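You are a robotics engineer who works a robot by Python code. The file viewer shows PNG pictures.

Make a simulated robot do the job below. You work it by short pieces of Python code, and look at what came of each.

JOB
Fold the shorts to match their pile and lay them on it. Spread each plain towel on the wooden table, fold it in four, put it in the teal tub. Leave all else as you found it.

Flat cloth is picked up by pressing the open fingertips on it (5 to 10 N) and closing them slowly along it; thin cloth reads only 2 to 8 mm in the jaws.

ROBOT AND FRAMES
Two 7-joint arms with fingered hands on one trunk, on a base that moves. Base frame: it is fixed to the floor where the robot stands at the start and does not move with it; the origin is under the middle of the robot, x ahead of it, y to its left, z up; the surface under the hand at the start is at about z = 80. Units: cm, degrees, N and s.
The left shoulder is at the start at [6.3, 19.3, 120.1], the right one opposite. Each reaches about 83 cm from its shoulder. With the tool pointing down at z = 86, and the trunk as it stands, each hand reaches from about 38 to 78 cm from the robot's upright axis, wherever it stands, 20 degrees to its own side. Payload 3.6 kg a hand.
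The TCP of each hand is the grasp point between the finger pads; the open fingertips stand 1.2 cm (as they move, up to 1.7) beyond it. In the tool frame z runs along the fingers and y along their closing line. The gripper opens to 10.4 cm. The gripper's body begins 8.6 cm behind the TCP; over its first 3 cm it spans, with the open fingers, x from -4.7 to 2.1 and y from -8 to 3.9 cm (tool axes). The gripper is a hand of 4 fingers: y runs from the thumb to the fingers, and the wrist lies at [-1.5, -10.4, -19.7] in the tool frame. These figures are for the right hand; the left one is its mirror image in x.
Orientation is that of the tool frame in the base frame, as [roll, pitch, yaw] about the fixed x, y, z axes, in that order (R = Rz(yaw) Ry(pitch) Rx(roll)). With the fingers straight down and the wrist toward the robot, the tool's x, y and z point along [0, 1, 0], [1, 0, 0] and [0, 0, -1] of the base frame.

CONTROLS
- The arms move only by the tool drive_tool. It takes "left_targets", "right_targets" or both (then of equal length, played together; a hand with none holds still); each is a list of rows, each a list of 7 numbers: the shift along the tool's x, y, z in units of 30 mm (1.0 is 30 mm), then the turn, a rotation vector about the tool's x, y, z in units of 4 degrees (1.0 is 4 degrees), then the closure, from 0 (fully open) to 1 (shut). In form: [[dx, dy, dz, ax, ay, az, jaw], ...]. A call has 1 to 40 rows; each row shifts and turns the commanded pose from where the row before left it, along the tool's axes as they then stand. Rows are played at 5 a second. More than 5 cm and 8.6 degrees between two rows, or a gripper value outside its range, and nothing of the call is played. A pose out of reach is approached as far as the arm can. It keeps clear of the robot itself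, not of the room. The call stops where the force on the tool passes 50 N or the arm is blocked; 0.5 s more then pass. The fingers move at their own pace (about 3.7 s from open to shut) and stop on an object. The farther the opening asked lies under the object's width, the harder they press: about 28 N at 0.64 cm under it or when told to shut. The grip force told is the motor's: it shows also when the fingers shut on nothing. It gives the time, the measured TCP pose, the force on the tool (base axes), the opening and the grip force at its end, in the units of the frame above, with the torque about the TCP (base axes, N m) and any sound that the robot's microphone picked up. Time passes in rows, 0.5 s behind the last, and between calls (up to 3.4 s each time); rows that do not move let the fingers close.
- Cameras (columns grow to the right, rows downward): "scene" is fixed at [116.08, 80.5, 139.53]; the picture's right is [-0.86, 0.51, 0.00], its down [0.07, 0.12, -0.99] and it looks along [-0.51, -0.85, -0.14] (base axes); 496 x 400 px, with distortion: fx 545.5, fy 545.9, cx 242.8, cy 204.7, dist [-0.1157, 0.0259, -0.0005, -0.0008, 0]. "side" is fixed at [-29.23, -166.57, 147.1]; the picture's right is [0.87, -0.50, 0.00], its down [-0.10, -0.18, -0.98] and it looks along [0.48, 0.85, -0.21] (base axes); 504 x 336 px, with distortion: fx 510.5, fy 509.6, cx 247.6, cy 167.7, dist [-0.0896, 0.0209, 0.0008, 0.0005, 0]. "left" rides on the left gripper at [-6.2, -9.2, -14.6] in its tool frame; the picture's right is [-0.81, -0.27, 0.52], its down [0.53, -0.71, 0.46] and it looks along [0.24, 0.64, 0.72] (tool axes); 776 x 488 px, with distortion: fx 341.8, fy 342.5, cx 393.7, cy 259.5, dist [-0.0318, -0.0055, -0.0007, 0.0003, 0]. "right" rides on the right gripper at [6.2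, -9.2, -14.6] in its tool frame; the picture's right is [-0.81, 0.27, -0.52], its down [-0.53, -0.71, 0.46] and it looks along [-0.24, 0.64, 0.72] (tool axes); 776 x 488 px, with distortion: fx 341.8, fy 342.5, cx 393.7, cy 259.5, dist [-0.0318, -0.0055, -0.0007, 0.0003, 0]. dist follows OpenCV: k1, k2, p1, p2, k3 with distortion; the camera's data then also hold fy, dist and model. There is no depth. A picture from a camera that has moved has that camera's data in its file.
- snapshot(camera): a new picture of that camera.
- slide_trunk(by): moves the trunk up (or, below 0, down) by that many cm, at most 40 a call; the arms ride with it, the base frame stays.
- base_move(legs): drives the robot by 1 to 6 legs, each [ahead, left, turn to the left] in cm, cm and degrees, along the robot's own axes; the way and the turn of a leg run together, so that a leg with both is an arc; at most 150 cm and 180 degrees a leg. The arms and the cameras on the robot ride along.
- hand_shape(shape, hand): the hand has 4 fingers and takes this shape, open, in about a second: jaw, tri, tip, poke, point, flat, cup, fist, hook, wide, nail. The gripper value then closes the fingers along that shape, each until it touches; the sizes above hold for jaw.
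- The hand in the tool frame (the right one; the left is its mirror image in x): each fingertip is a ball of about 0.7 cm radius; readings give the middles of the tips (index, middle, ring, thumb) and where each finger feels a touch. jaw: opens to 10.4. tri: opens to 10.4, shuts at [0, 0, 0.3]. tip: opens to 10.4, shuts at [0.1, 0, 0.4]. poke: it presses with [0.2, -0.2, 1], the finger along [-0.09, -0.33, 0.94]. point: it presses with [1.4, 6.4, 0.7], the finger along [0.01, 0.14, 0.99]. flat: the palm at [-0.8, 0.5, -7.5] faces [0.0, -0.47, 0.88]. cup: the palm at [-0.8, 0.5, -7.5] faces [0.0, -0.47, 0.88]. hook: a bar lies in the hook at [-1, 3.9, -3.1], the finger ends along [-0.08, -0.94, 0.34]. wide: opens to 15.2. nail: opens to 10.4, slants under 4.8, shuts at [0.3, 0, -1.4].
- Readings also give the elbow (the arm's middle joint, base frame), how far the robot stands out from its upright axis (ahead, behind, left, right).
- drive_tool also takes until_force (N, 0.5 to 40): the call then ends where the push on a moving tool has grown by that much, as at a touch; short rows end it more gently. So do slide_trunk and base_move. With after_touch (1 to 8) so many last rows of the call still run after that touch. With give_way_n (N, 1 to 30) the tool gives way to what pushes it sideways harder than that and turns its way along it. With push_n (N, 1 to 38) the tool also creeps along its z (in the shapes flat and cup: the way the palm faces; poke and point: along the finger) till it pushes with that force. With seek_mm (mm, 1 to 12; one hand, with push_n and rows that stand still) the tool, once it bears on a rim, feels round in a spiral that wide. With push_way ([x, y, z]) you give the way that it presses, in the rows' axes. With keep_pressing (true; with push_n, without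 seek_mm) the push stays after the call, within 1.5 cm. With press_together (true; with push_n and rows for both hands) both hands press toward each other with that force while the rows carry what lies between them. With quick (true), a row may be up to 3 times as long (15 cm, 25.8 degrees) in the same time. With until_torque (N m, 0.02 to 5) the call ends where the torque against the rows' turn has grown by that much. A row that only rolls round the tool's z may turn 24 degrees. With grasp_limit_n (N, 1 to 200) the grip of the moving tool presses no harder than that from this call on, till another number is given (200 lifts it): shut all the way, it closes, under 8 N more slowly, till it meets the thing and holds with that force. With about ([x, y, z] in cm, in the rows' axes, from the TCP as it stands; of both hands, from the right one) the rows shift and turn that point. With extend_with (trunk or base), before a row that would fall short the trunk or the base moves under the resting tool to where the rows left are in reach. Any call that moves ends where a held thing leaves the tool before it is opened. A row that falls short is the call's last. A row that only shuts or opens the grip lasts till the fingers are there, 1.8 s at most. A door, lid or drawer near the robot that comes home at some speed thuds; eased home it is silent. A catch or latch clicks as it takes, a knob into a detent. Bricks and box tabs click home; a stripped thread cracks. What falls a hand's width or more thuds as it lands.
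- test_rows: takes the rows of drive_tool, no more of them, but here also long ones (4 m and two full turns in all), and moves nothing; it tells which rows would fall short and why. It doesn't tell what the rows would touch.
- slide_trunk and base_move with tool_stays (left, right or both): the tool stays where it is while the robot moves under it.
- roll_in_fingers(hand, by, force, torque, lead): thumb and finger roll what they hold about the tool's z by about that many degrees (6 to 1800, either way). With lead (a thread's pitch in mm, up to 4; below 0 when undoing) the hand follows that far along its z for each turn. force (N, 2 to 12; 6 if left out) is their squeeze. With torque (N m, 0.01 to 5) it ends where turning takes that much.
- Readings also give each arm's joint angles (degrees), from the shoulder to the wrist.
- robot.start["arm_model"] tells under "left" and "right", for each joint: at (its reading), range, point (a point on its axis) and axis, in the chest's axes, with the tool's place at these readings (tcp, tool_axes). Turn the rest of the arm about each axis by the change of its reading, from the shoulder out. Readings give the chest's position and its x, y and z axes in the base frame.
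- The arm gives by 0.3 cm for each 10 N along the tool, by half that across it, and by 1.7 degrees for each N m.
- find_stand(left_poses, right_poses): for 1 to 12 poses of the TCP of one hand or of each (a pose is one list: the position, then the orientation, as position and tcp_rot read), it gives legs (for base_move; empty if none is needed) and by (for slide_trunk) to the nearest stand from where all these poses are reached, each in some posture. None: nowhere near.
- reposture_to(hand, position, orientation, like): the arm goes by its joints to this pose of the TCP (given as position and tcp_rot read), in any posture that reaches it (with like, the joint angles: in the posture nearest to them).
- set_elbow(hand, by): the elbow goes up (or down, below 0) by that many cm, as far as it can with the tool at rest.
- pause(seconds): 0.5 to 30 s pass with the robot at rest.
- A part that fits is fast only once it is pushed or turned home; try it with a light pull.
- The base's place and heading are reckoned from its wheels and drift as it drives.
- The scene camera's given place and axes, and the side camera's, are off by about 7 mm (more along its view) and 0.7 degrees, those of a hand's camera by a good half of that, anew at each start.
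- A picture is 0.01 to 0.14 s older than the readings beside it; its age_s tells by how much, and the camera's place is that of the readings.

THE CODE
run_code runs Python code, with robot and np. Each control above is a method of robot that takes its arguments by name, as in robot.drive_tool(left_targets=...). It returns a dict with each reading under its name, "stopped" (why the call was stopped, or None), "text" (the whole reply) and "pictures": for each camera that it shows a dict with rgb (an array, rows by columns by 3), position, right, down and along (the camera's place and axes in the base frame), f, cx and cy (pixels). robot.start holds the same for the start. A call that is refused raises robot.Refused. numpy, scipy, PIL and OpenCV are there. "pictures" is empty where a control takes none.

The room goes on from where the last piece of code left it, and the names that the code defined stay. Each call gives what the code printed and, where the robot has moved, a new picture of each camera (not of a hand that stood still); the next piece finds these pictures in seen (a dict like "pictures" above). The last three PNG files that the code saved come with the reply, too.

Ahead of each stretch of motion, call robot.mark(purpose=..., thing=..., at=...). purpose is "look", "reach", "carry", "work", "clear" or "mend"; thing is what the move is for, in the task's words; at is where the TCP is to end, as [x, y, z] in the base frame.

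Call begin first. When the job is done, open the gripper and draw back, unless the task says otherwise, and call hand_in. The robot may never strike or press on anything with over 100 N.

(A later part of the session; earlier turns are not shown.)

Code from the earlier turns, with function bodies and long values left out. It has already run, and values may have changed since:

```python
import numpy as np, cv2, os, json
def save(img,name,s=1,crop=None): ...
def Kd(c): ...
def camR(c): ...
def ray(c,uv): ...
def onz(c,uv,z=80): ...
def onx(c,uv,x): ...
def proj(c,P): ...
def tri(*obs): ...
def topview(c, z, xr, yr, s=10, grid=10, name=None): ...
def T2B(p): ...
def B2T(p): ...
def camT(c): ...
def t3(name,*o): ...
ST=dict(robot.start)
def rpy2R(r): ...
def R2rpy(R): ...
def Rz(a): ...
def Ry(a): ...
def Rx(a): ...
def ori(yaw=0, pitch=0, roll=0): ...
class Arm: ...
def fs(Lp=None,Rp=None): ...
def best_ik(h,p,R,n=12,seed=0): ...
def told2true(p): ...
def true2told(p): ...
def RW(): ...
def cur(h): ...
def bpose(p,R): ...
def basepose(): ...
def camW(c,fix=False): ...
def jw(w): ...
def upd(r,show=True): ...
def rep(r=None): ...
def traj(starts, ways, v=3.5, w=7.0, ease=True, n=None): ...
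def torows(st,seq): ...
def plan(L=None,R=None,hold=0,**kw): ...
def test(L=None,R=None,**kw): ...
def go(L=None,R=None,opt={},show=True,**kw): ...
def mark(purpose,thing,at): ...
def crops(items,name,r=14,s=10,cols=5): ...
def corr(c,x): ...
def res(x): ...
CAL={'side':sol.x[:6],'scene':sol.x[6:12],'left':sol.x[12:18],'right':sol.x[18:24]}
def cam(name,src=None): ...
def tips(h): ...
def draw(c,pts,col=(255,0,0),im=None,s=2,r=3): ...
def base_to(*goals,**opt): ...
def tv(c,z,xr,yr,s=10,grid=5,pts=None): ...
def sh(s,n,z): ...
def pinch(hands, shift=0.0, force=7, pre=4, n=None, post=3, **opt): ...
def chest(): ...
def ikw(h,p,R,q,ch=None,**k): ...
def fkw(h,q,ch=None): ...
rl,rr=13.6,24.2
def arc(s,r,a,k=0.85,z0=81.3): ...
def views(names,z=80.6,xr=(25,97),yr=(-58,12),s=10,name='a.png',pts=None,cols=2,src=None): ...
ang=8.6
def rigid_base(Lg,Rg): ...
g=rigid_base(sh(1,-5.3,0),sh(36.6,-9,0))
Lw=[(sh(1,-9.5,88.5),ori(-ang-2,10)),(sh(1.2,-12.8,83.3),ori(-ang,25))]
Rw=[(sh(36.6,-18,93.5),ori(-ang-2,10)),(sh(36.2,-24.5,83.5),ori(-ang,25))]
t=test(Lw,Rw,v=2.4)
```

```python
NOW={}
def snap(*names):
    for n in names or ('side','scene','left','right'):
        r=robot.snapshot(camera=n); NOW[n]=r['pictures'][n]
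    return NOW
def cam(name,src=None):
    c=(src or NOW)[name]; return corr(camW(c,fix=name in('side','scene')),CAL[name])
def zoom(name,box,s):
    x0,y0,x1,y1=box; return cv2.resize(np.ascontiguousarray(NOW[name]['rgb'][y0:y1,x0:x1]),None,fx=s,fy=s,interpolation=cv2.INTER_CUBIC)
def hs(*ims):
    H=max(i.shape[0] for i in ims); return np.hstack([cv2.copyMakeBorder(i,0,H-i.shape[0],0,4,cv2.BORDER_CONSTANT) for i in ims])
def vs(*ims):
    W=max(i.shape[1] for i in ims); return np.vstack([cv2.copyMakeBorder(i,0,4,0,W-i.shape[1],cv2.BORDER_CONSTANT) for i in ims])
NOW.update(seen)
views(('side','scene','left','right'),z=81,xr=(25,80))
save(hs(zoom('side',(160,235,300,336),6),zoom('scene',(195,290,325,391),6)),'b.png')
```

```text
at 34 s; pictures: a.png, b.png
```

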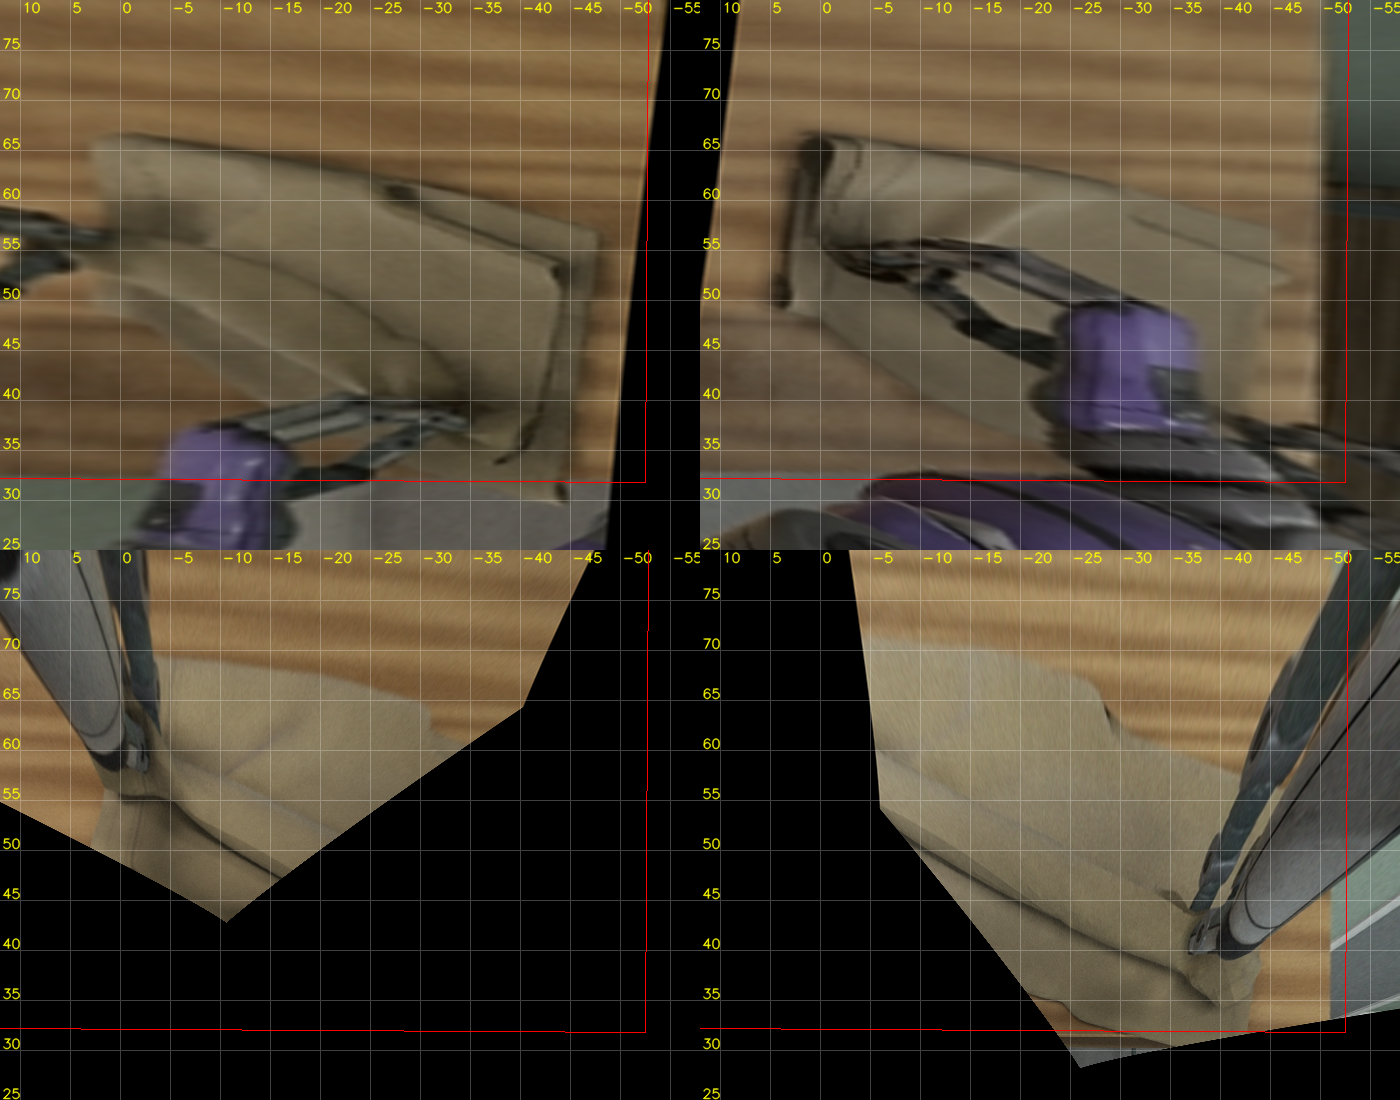

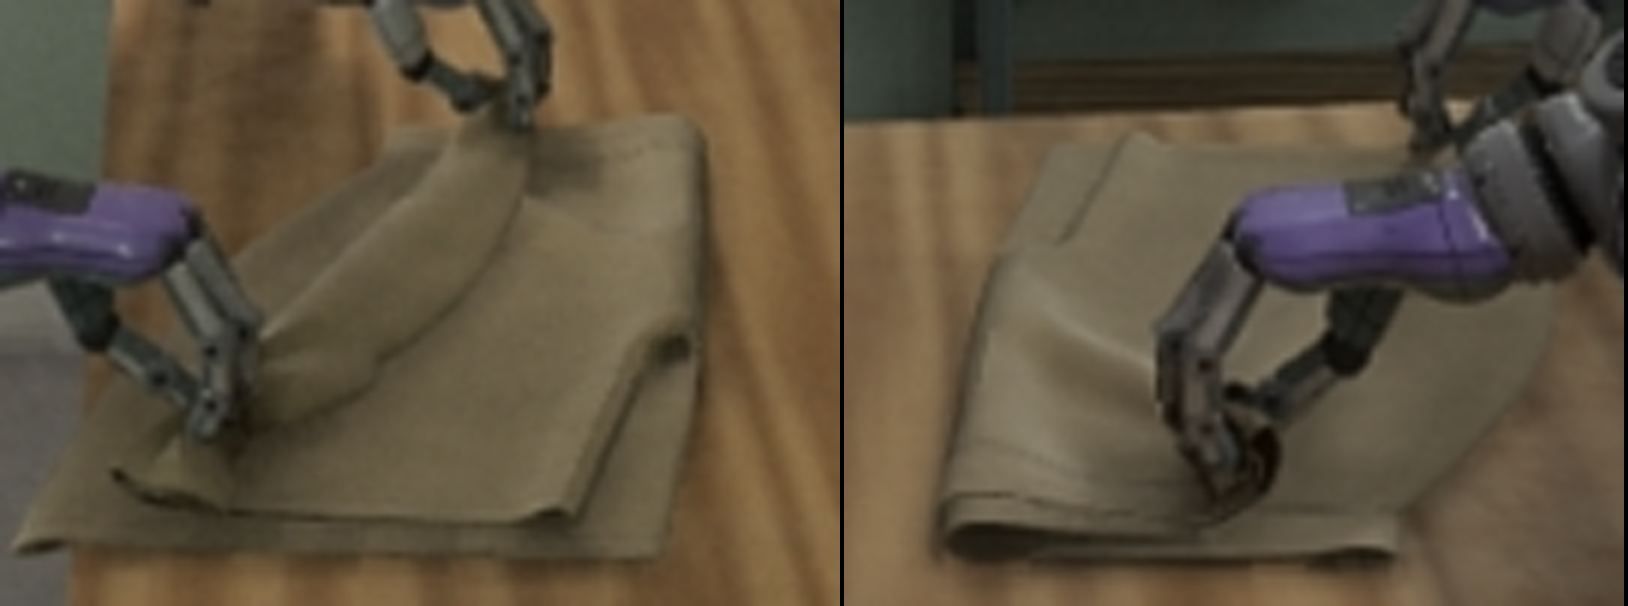

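```python
mark('mend','shorts',sh(37.3,-20,83))
Rp=ori(-ang,15)
r=go([(sh(1.6,-4.5,90.5),Rp)],[(sh(37.2,-3.0,100),Rp)],v=2.8,show=False)
r=go([(sh(1.7,-11.8,83.4),ori(-ang,28))],[(sh(37.3,-20,83.4),ori(-ang,28))],v=2.2)
snap()
views(('side','scene'),z=81,xr=(25,80))
save(hs(zoom('side',(160,235,300,336),6),zoom('scene',(195,290,325,391),6)),'b.png')
```

```text
13 rows
left [55.3 -4.1 83.5] z [ 0.46 -0.07 -0.88] y [ 0.87 -0.13  0.47] F [ 0.2 -0.3 -0.4] w 0.2 g 27.7 q [45, 40, -68, 127, -31, -82, 81]
right [ 41.9 -38.   83.4] z [ 0.46 -0.07 -0.88] y [ 0.87 -0.14  0.47] F [0.8 0.4 0.6] w 0.24 g 28.3 q [-10, 48, -2, 131, -12, -30, 54]
t 40.2 base [  9.5  -2.5 -14.7] chest [11.42, -9.38, 120.87] [0.7118, -0.557, -0.4279] out [48.0, 26.0, 44.0, 50.0]
at 40 s; pictures: scene, right, left, side, a.png, b.png
```

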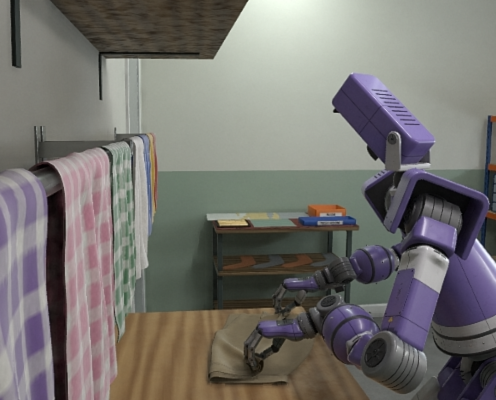

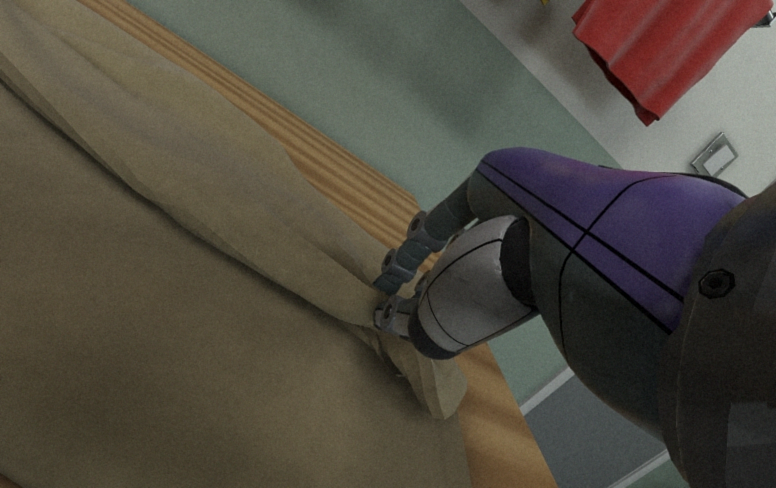

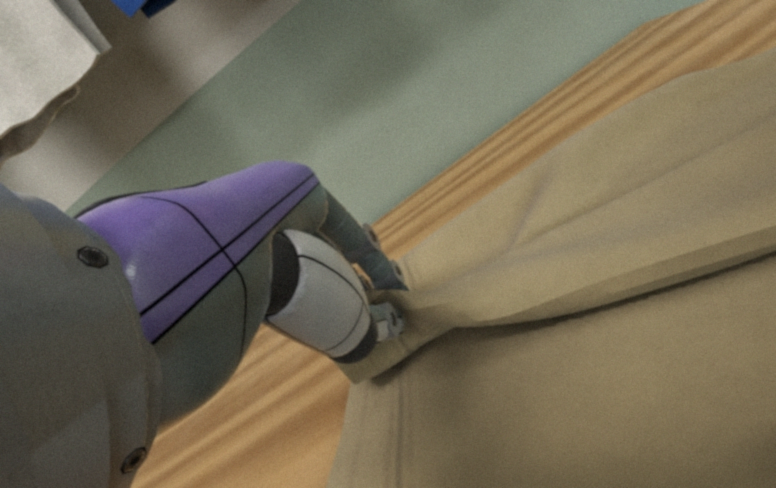

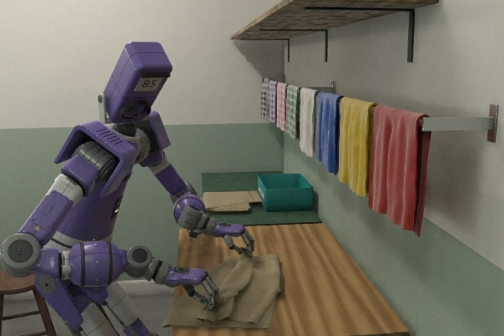

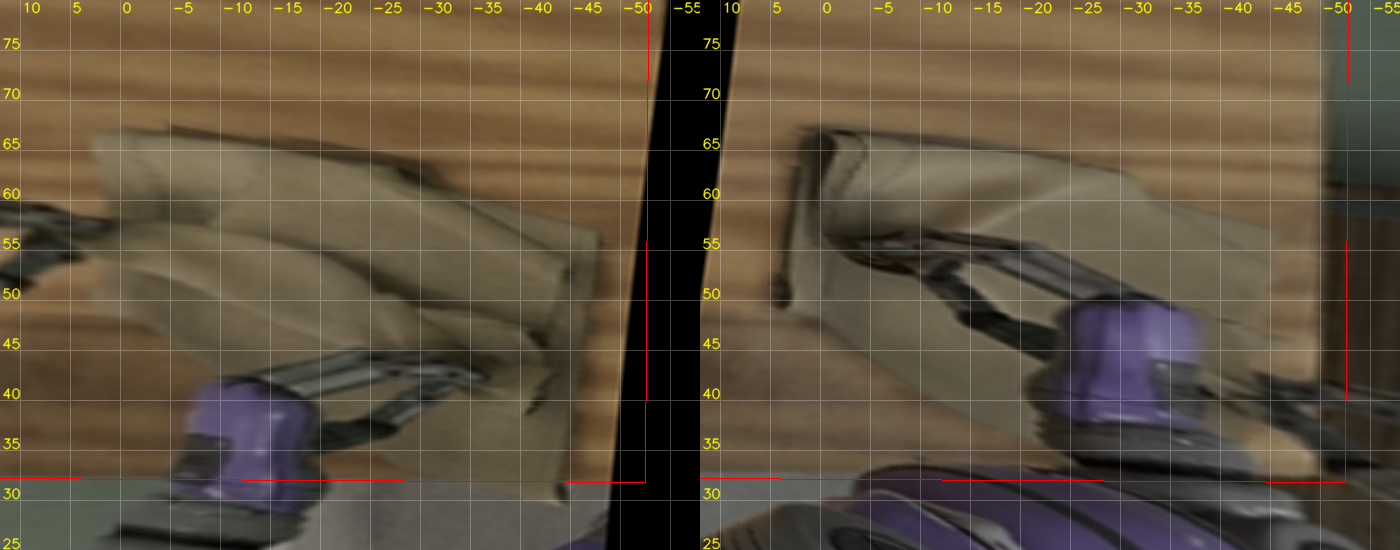

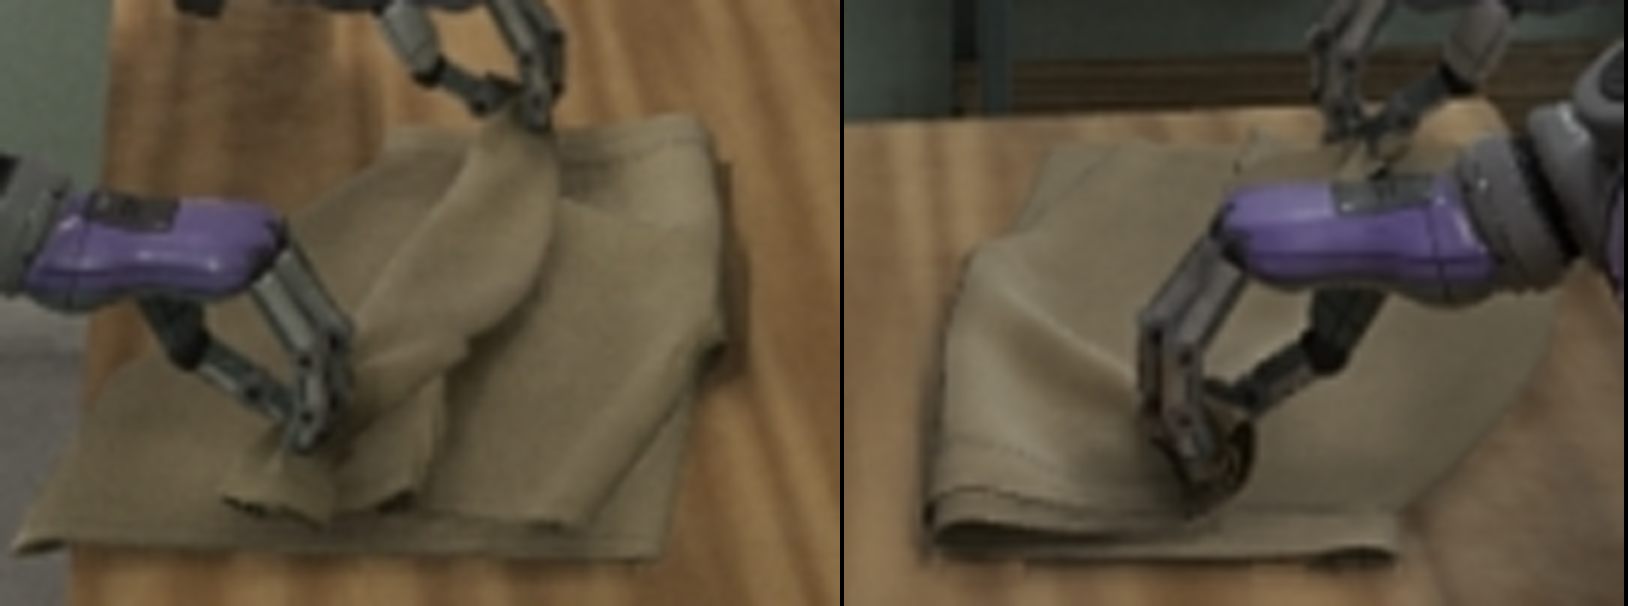

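```python
mark('work','shorts',sh(37.6,-23.6,83.3))
r=go([(sh(1.7,-12.4,83.3),ori(-ang,22))],[(sh(37.8,-23.6,83.2),ori(-ang,22))],v=1.2,show=False)
mark('clear','shorts',sh(30,-24,93))
r=go([(sh(1.7,-12.8,83.2),ori(-ang,10),jw(2.5)),(sh(1.7,-16,83.3),ori(-ang,3),jw(4.5))],[(sh(37.8,-24,83.2),ori(-ang,10),jw(2.5)),(sh(37.8,-27,83.3),ori(-ang,3),jw(4.5))],n=8,ease=False,show=False)
r=go([(sh(0,-17,93),ori(-ang,0),jw(5))],[(sh(34,-25,93),ori(-ang,0),jw(5))],v=3)
snap()
views(('side','scene','left','right'),z=81,xr=(25,80))
save(hs(zoom('side',(160,235,300,336),6),zoom('scene',(195,290,325,391),6)),'b.png')
```

```text
6 rows
left [51.  -2.9 85.9] z [ 0.04 -0.   -1.  ] y [ 0.99 -0.15  0.04] F [ 0.1  0.  -0.2] w 4.49 g 0.1 q [51, 39, -57, 136, 6, -99, 70]
right [ 35.6 -36.8  85.5] z [ 0.04 -0.   -1.  ] y [ 0.99 -0.15  0.04] F [ 0.1  0.  -0.1] w 4.56 g 0.1 q [-14, 75, 3, 144, 19, -54, 59]
t 44.6 base [  9.6  -2.5 -14.7] chest [11.42, -9.38, 120.89] [0.7119, -0.557, -0.4277] out [46.0, 26.0, 44.0, 57.0]
  > right hand out of reach, approached as far as the arm can: row 2 (row 2: joint 4 at its end (1 is at the shoulder); short by 0.5 cm and 0.0 degrees)
at 45 s; pictures: scene, right, left, side, a.png, b.png
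```

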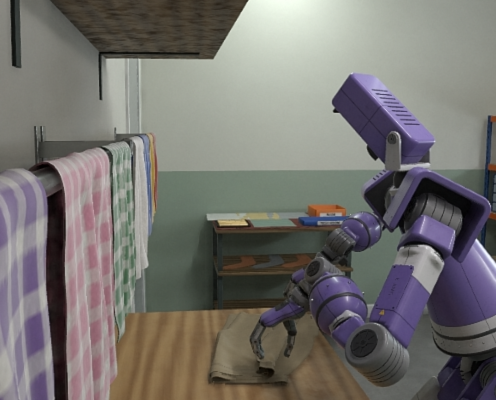

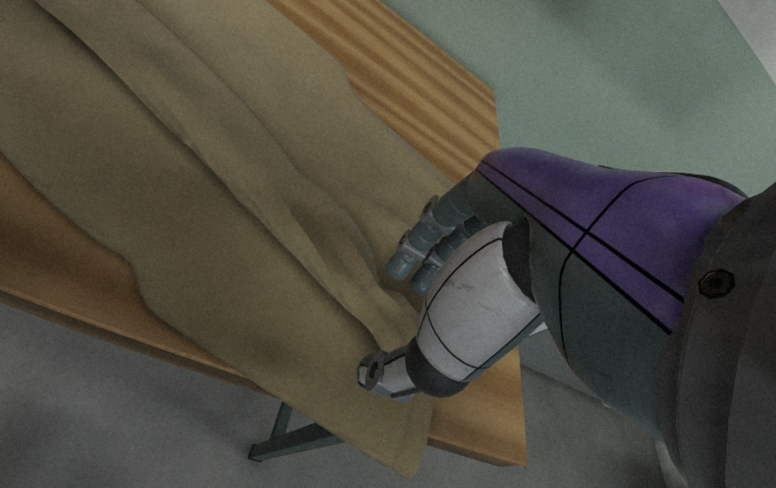

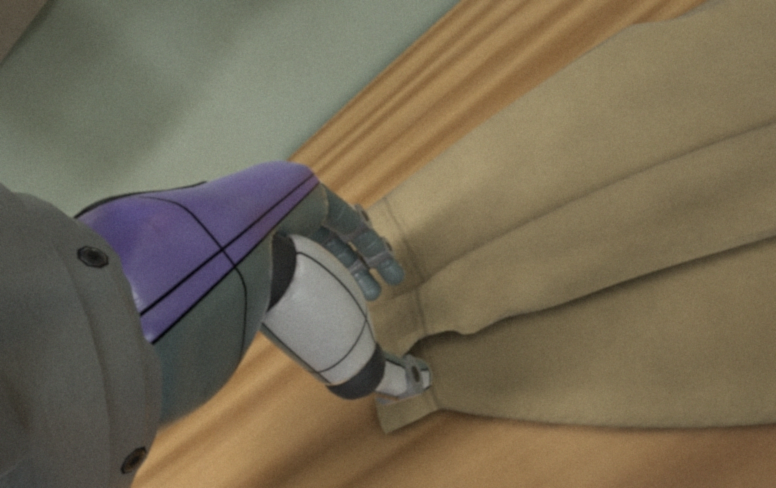

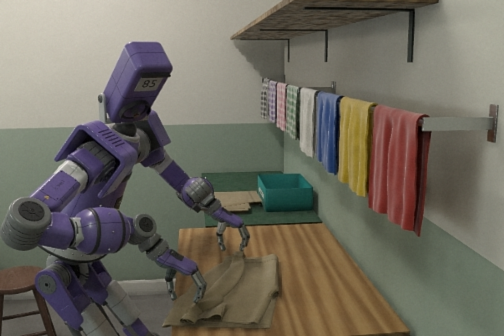

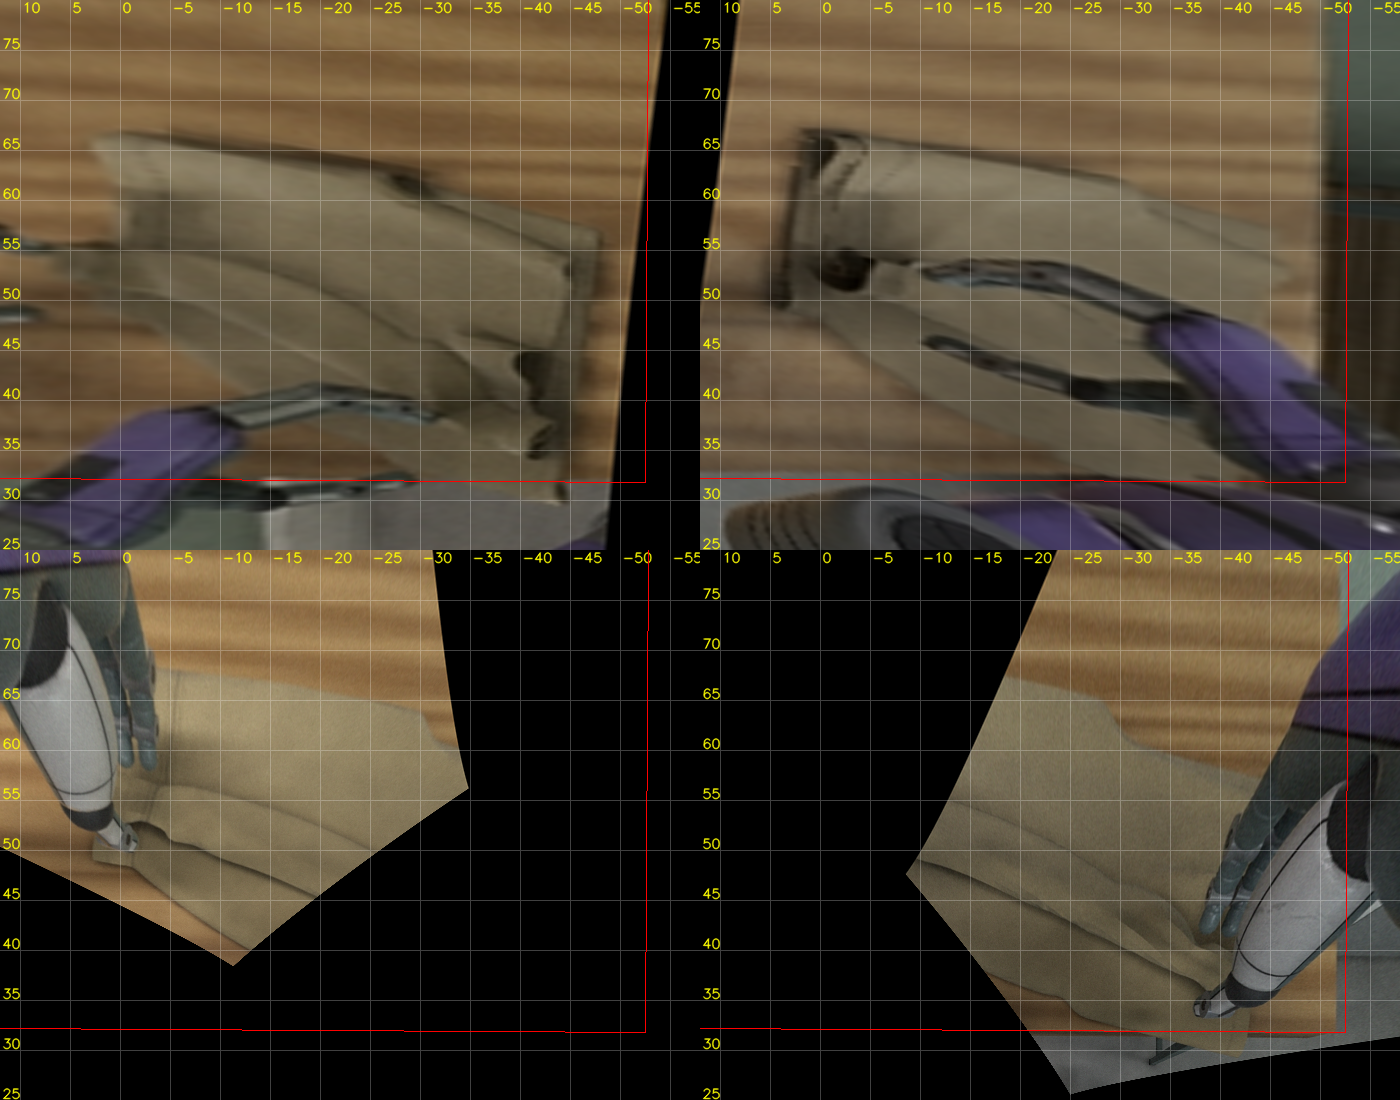

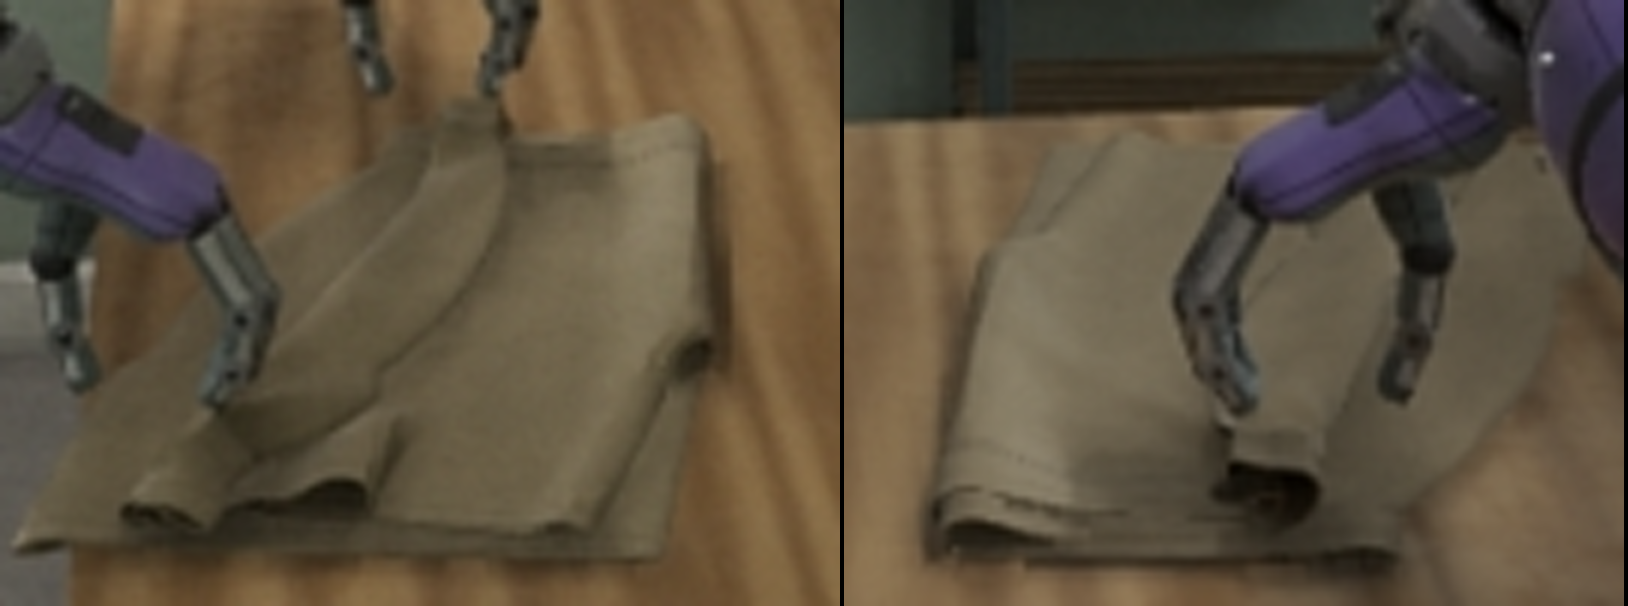

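```python
def tipoff(h,R,which=1): return R@np.array(ST[h+'_fingertips'][which])
Rk=ori(-27,-30); dk=Rz(-27)@np.array([-1.,0,0])
sL=np.array([56.3,-11.5,81.6]); sR=np.array([48.3,-31.0,81.6])
pL=sL-tipoff('left',Rk); pR=sR-tipoff('right',Rk); print(pL,pR)
Lw=[(pL+[-1,2,4],ori(-22,-22)),(pL,Rk)]; Rw=[(pR+[-2.5,-1.5,4],ori(-22,-22)),(pR,Rk)]
t=test(Lw+[(pL+17*dk,)],Rw+[(pR+17*dk,)],v=2.5)
if 'every row' in t['text']:
    mark('mend','shorts',pR)
    r=go(Lw,Rw,v=2.5); print(tips('left').round(1),tips('right').round(1))
```

```text
[ 53.66235055 -11.32326976  83.4304294 ] [ 46.74933597 -28.94166856  83.46837169]
15 rows: every row is in reach
left fingertips at the last pose, as now bent (base frame): [[35.1, -20.8, 81.6], [36.4, -19.7, 81.6], [37.8, -18.8, 81.9], [32.2, -16.4, 84.7]]
right fingertips at the last pose, as now bent (base frame): [[22.7, -33.5, 81.6], [21.4, -34.5, 81.6], [20.2, -35.8, 82.0], [18.9, -29.8, 84.8]]
8 rows
left [ 53.7 -11.3  83.5] z [-0.44  0.23 -0.87] y [ 0.77 -0.39 -0.5 ] F [ 0.1 -0.1  0. ] w 4.86 g 0.1 q [69, 18, -54, 96, 41, -102, 44]
right [ 46.7 -29.   83.5] z [-0.45  0.22 -0.87] y [ 0.77 -0.39 -0.5 ] F [ 0.1 -0.2  0.2] w 4.91 g 0.0 q [57, 36, -41, 110, 43, -104, 57]
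t 46.7 base [  9.5  -2.5 -14.7] chest [11.4, -9.37, 120.9] [0.712, -0.5571, -0.4274] out [53.0, 26.0, 34.0, 44.0]
[[ 55.7 -13.1  81.6]
 [ 56.6 -11.5  81.6]
 [ 57.4 -10.1  81.9]
 [ 51.  -10.   84.8]] [[ 49.2 -29.5  81.5]
 [ 48.5 -31.1  81.5]
 [ 48.  -32.7  81.8]
 [ 44.  -27.7  84.8]]
at 47 s; pictures: scene, right, left, side
```

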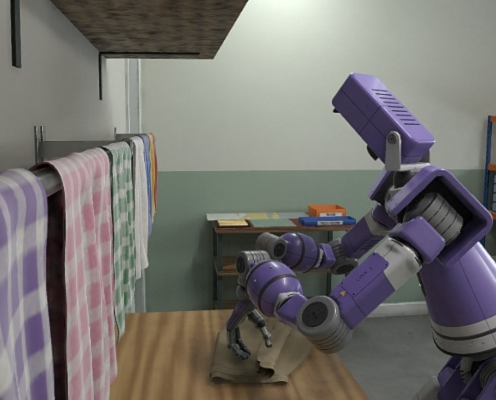

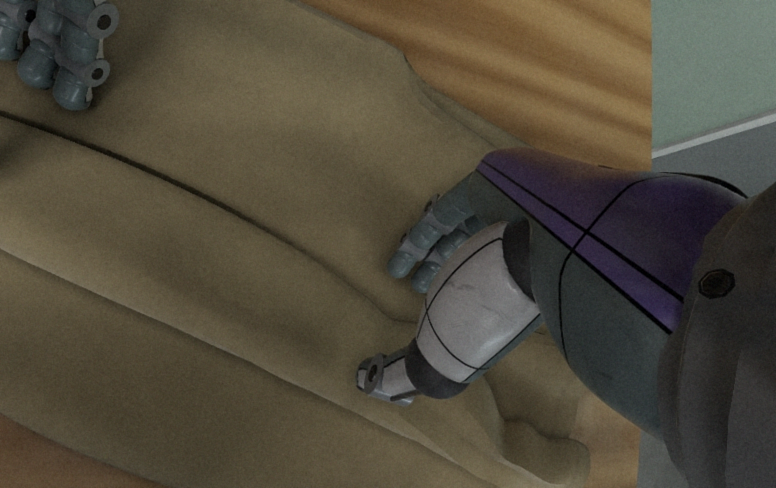

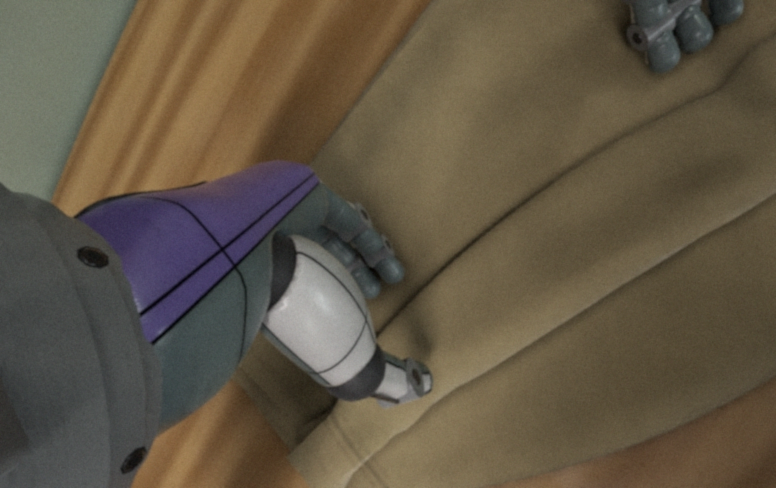

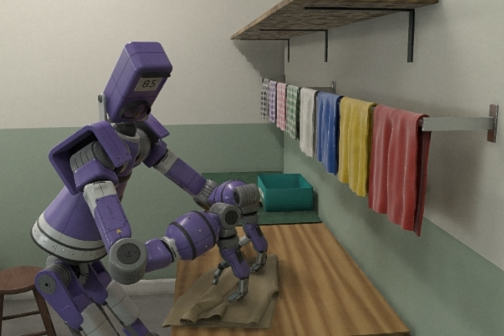

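```python
mark('mend','shorts',pR+8*dk)
r=go([(pL+8*dk+[0,0,-0.1],)],[(pR+8*dk+[0,0,-0.1],)],v=1.2)
snap()
save(hs(zoom('side',(160,235,300,336),6),zoom('scene',(195,290,325,391),6)),'b.png')
```

```text
9 rows
left [46.6 -7.7 83.3] z [-0.44  0.22 -0.87] y [ 0.78 -0.39 -0.5 ] F [ 0.4 -0.2  0.1] w 4.86 g 0.1 q [63, 27, -58, 115, 42, -104, 54]
right [ 39.6 -25.4  83.3] z [-0.44  0.22 -0.87] y [ 0.77 -0.39 -0.5 ] F [-0.2 -0.2  0. ] w 4.91 g 0.1 q [51, 42, -45, 126, 43, -105, 69]
t 48.8 base [  9.5  -2.5 -14.7] chest [11.39, -9.36, 120.96] [0.7123, -0.5574, -0.4265] out [45.0, 26.0, 38.0, 46.0]
at 49 s; pictures: scene, right, left, side, b.png
```

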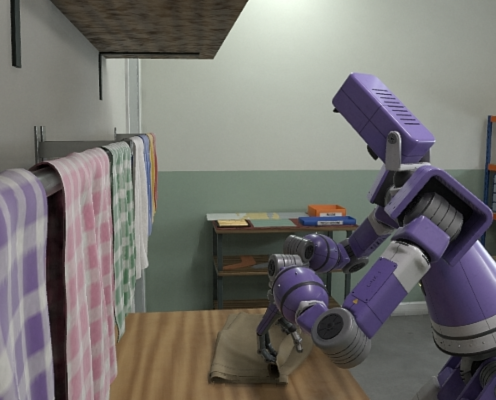

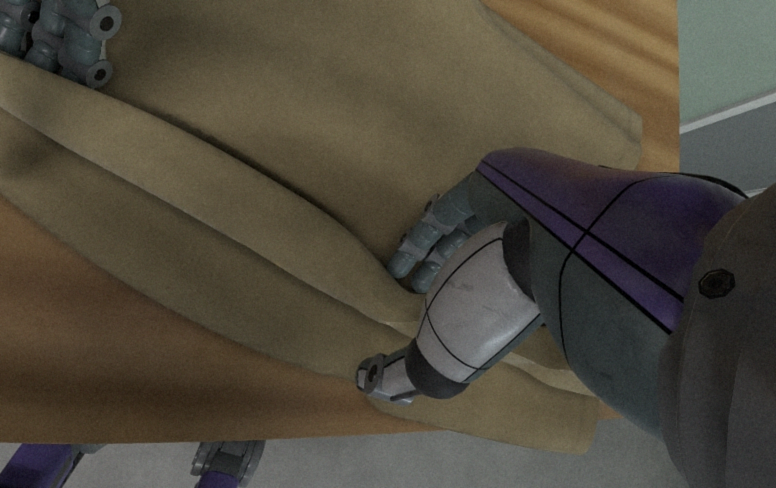

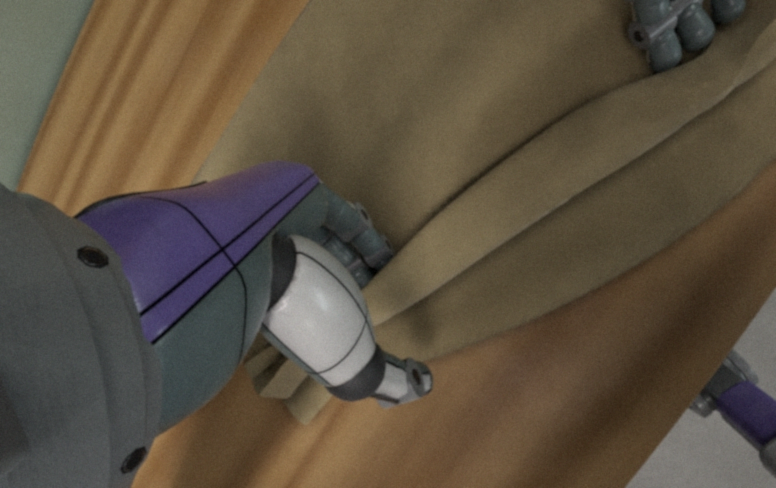

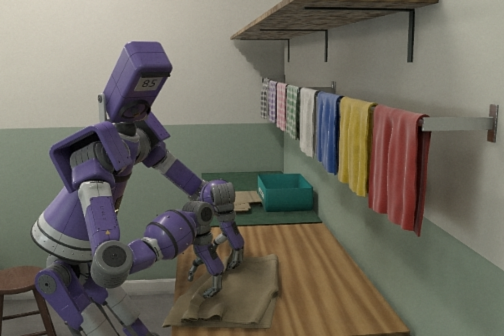

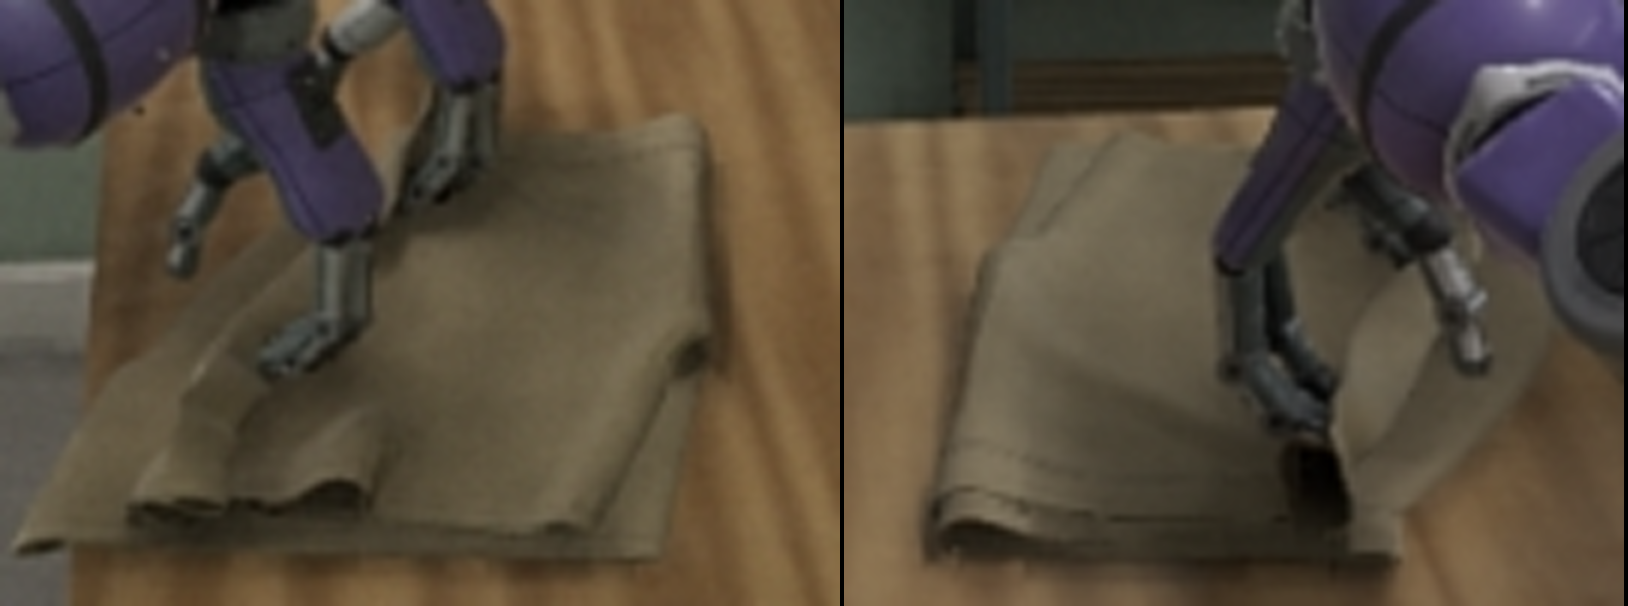

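```python
l0,r0=cur('left')[0],cur('right')[0]
Lw=[(l0+[-6.2,4.3,0],),(l0+[-8,5.5,2.5],)]; Rw=[(r0+[-7.5,0.8,0],),(r0+[-9.5,0.5,2.5],)]
t=test(Lw,Rw,v=1.3)
if 'every row' in t['text']:
    mark('mend','shorts',Rw[-1][0]); r=go(Lw,Rw,v=1.3)
snap()
views(('side','scene','left','right'),z=81,xr=(25,80))
save(hs(zoom('side',(160,235,300,336),6),zoom('scene',(195,290,325,391),6)),'b.png')
```

```text
10 rows: right hand would fall short: row 9, 10 (row 9: joint 4 at its end (1 is at the shoulder); short by 1.1 cm and 0.0 degrees; the last pose is in reach with the trunk moved by 5.0 cm; with extend_with the robot looks for a place from which the rows are in reach)
left fingertips at the last pose, as now bent (base frame): [[35.8, -19.7, 83.9], [37.1, -18.5, 83.9], [38.5, -17.6, 84.2], [32.7, -15.0, 87.2]]
right fingertips at the last pose, as now bent (base frame): [[20.0, -36.3, 84.0], [18.7, -37.4, 84.0], [17.6, -38.7, 84.3], [16.0, -32.4, 87.3]]
at 49 s; pictures: scene, side, a.png, b.png
```

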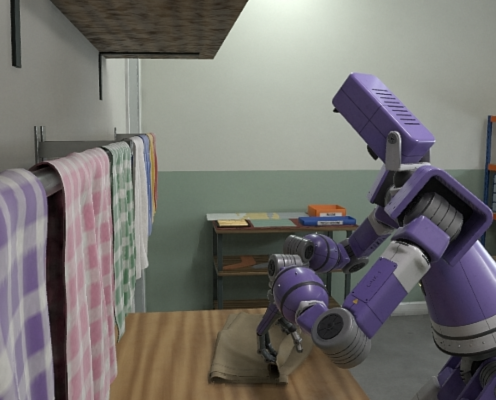

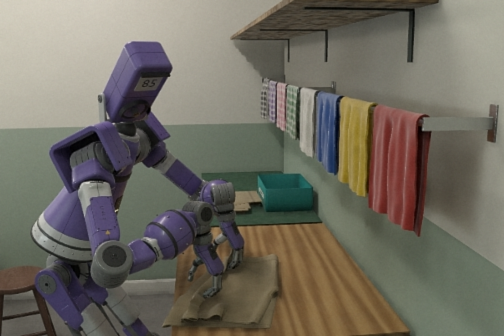

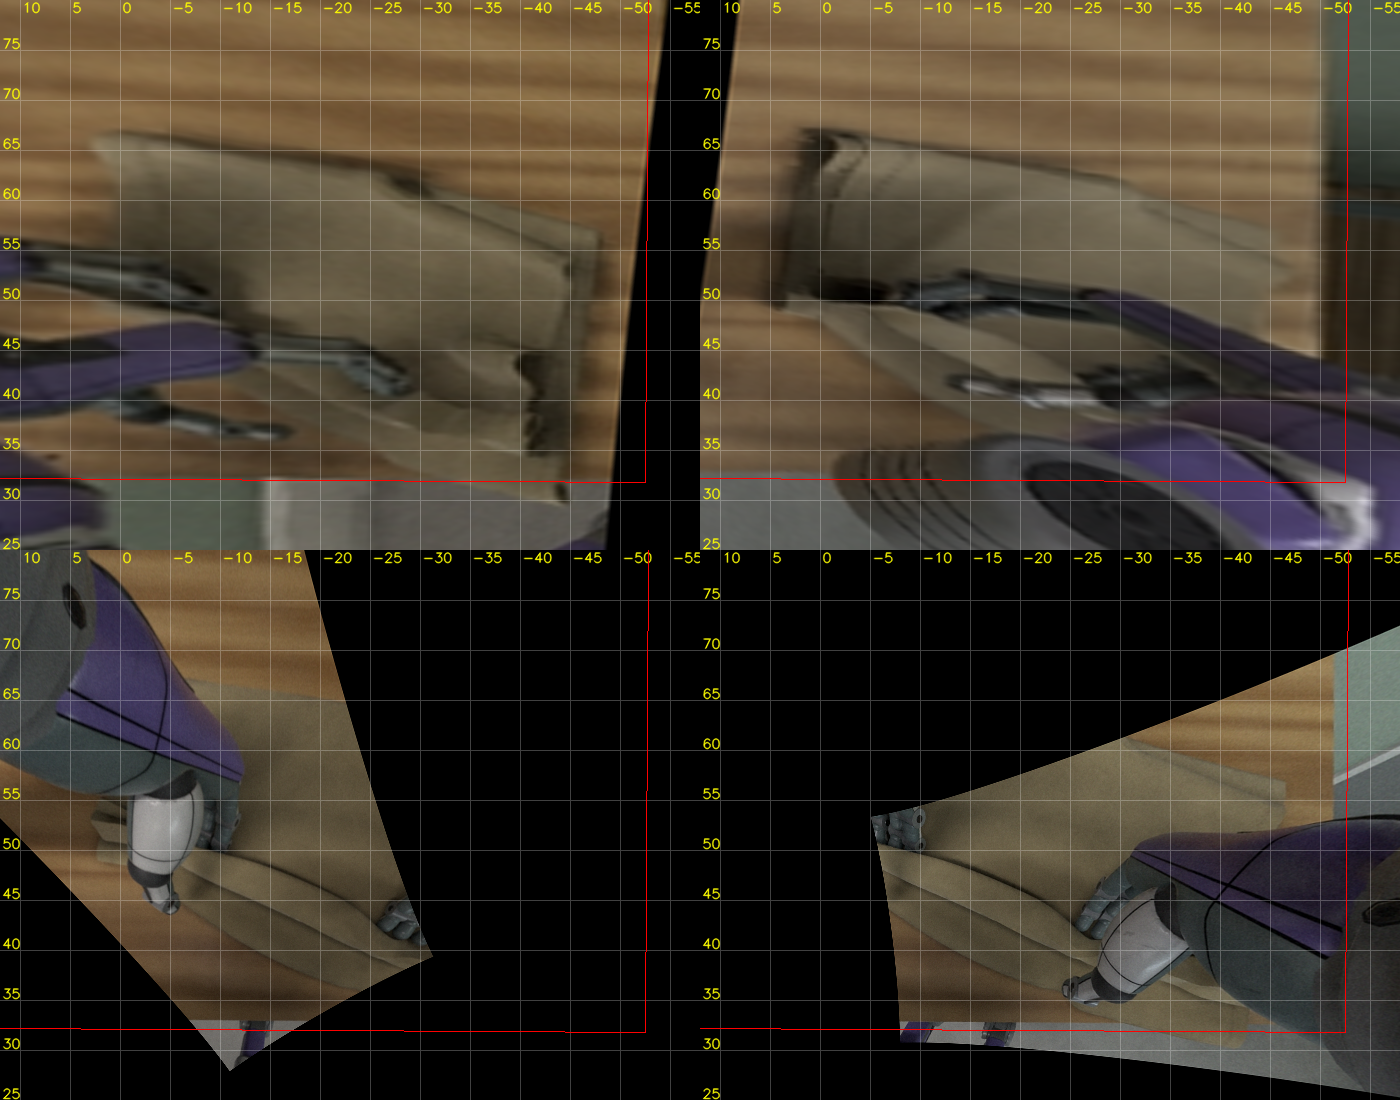

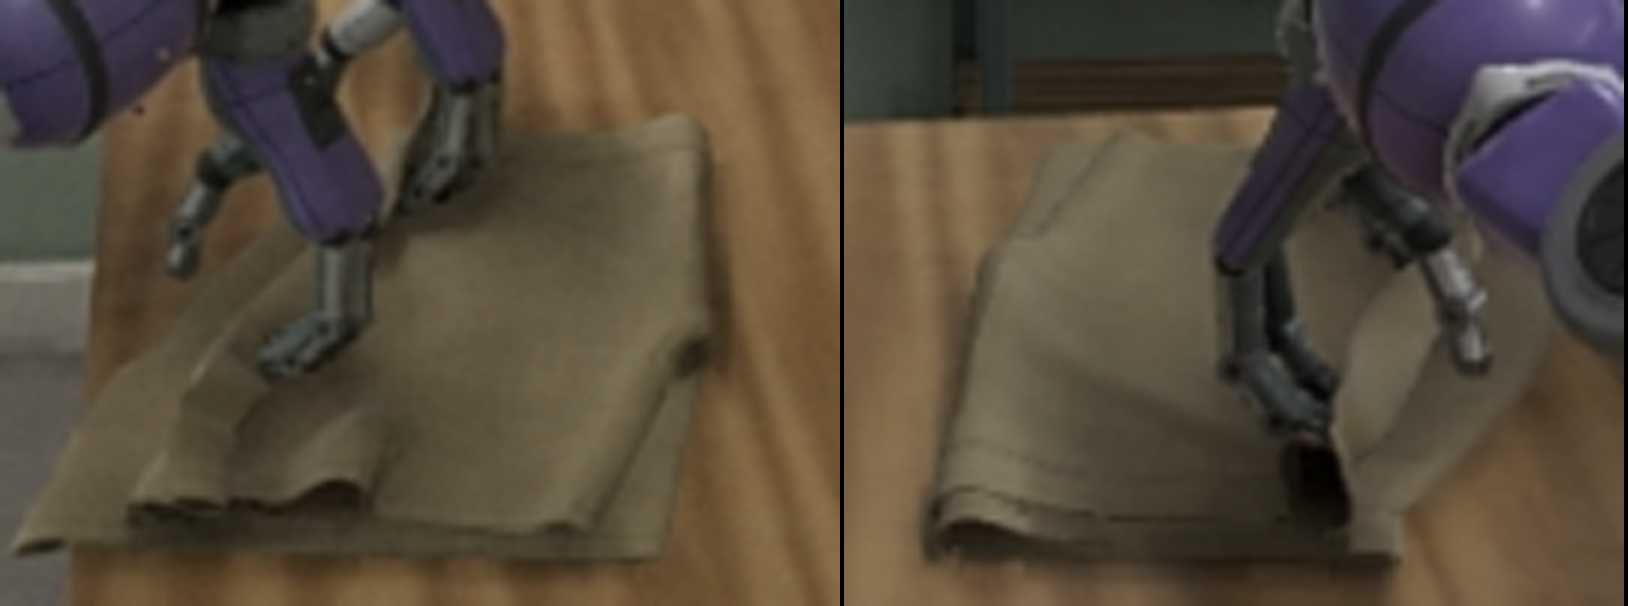

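```python
def attip(h,p,R,which=1): return (np.array(p,float)-tipoff(h,R,which),R)
tl,tr_=tips('left')[1],tips('right')[1]; print(tl,tr_)
Lw=[attip('left',tl+[-6.2,4.3,0],ori(-27,-36)),attip('left',tl+[-8,5.5,1.5],ori(-27,-38))]
Rw=[attip('right',tr_+[-7.5,-0.5,0],ori(-22,-40)),attip('right',tr_+[-10,-1,1.0],ori(-22,-44))]
t=test(Lw,Rw,v=1.3)
if 'every row' in t['text']:
    mark('mend','shorts',Rw[-1][0]); r=go(Lw,Rw,v=1.3)
snap()
views(('side','scene','left','right'),z=81,xr=(25,80))
save(hs(zoom('side',(160,235,300,336),6),zoom('scene',(195,290,325,391),6)),'b.png')
```

```text
[49.47495436 -7.84346872 81.36261208] [ 41.41262946 -27.53541858  81.42885568]
10 rows: every row is in reach
left fingertips at the last pose, as now bent (base frame): [[35.7, -19.7, 82.9], [37.1, -18.5, 82.9], [38.5, -17.6, 83.1], [33.1, -15.3, 87.0]]
right fingertips at the last pose, as now bent (base frame): [[18.9, -37.4, 82.4], [17.7, -38.6, 82.4], [16.7, -40.0, 82.7], [15.3, -34.5, 87.0]]
10 rows
left [38.9 -2.3 85.2] z [-0.55  0.28 -0.79] y [ 0.7  -0.36 -0.61] F [ 0.2 -0.1  0.1] w 4.86 g 0.0 q [70, 38, -70, 130, 58, -103, 70]
right [ 29.9 -26.7  85. ] z [-0.64  0.26 -0.72] y [ 0.67 -0.27 -0.7 ] F [-0.2 -0.4 -0.2] w 4.91 g 0.1 q [46, 55, -43, 135, 62, -104, 69]
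t 51.3 base [  9.5  -2.5 -14.7] chest [11.4, -9.37, 120.87] [0.7118, -0.557, -0.4279] out [38.0, 26.0, 44.0, 51.0]
at 51 s; pictures: scene, right, left, side, a.png, b.png
```

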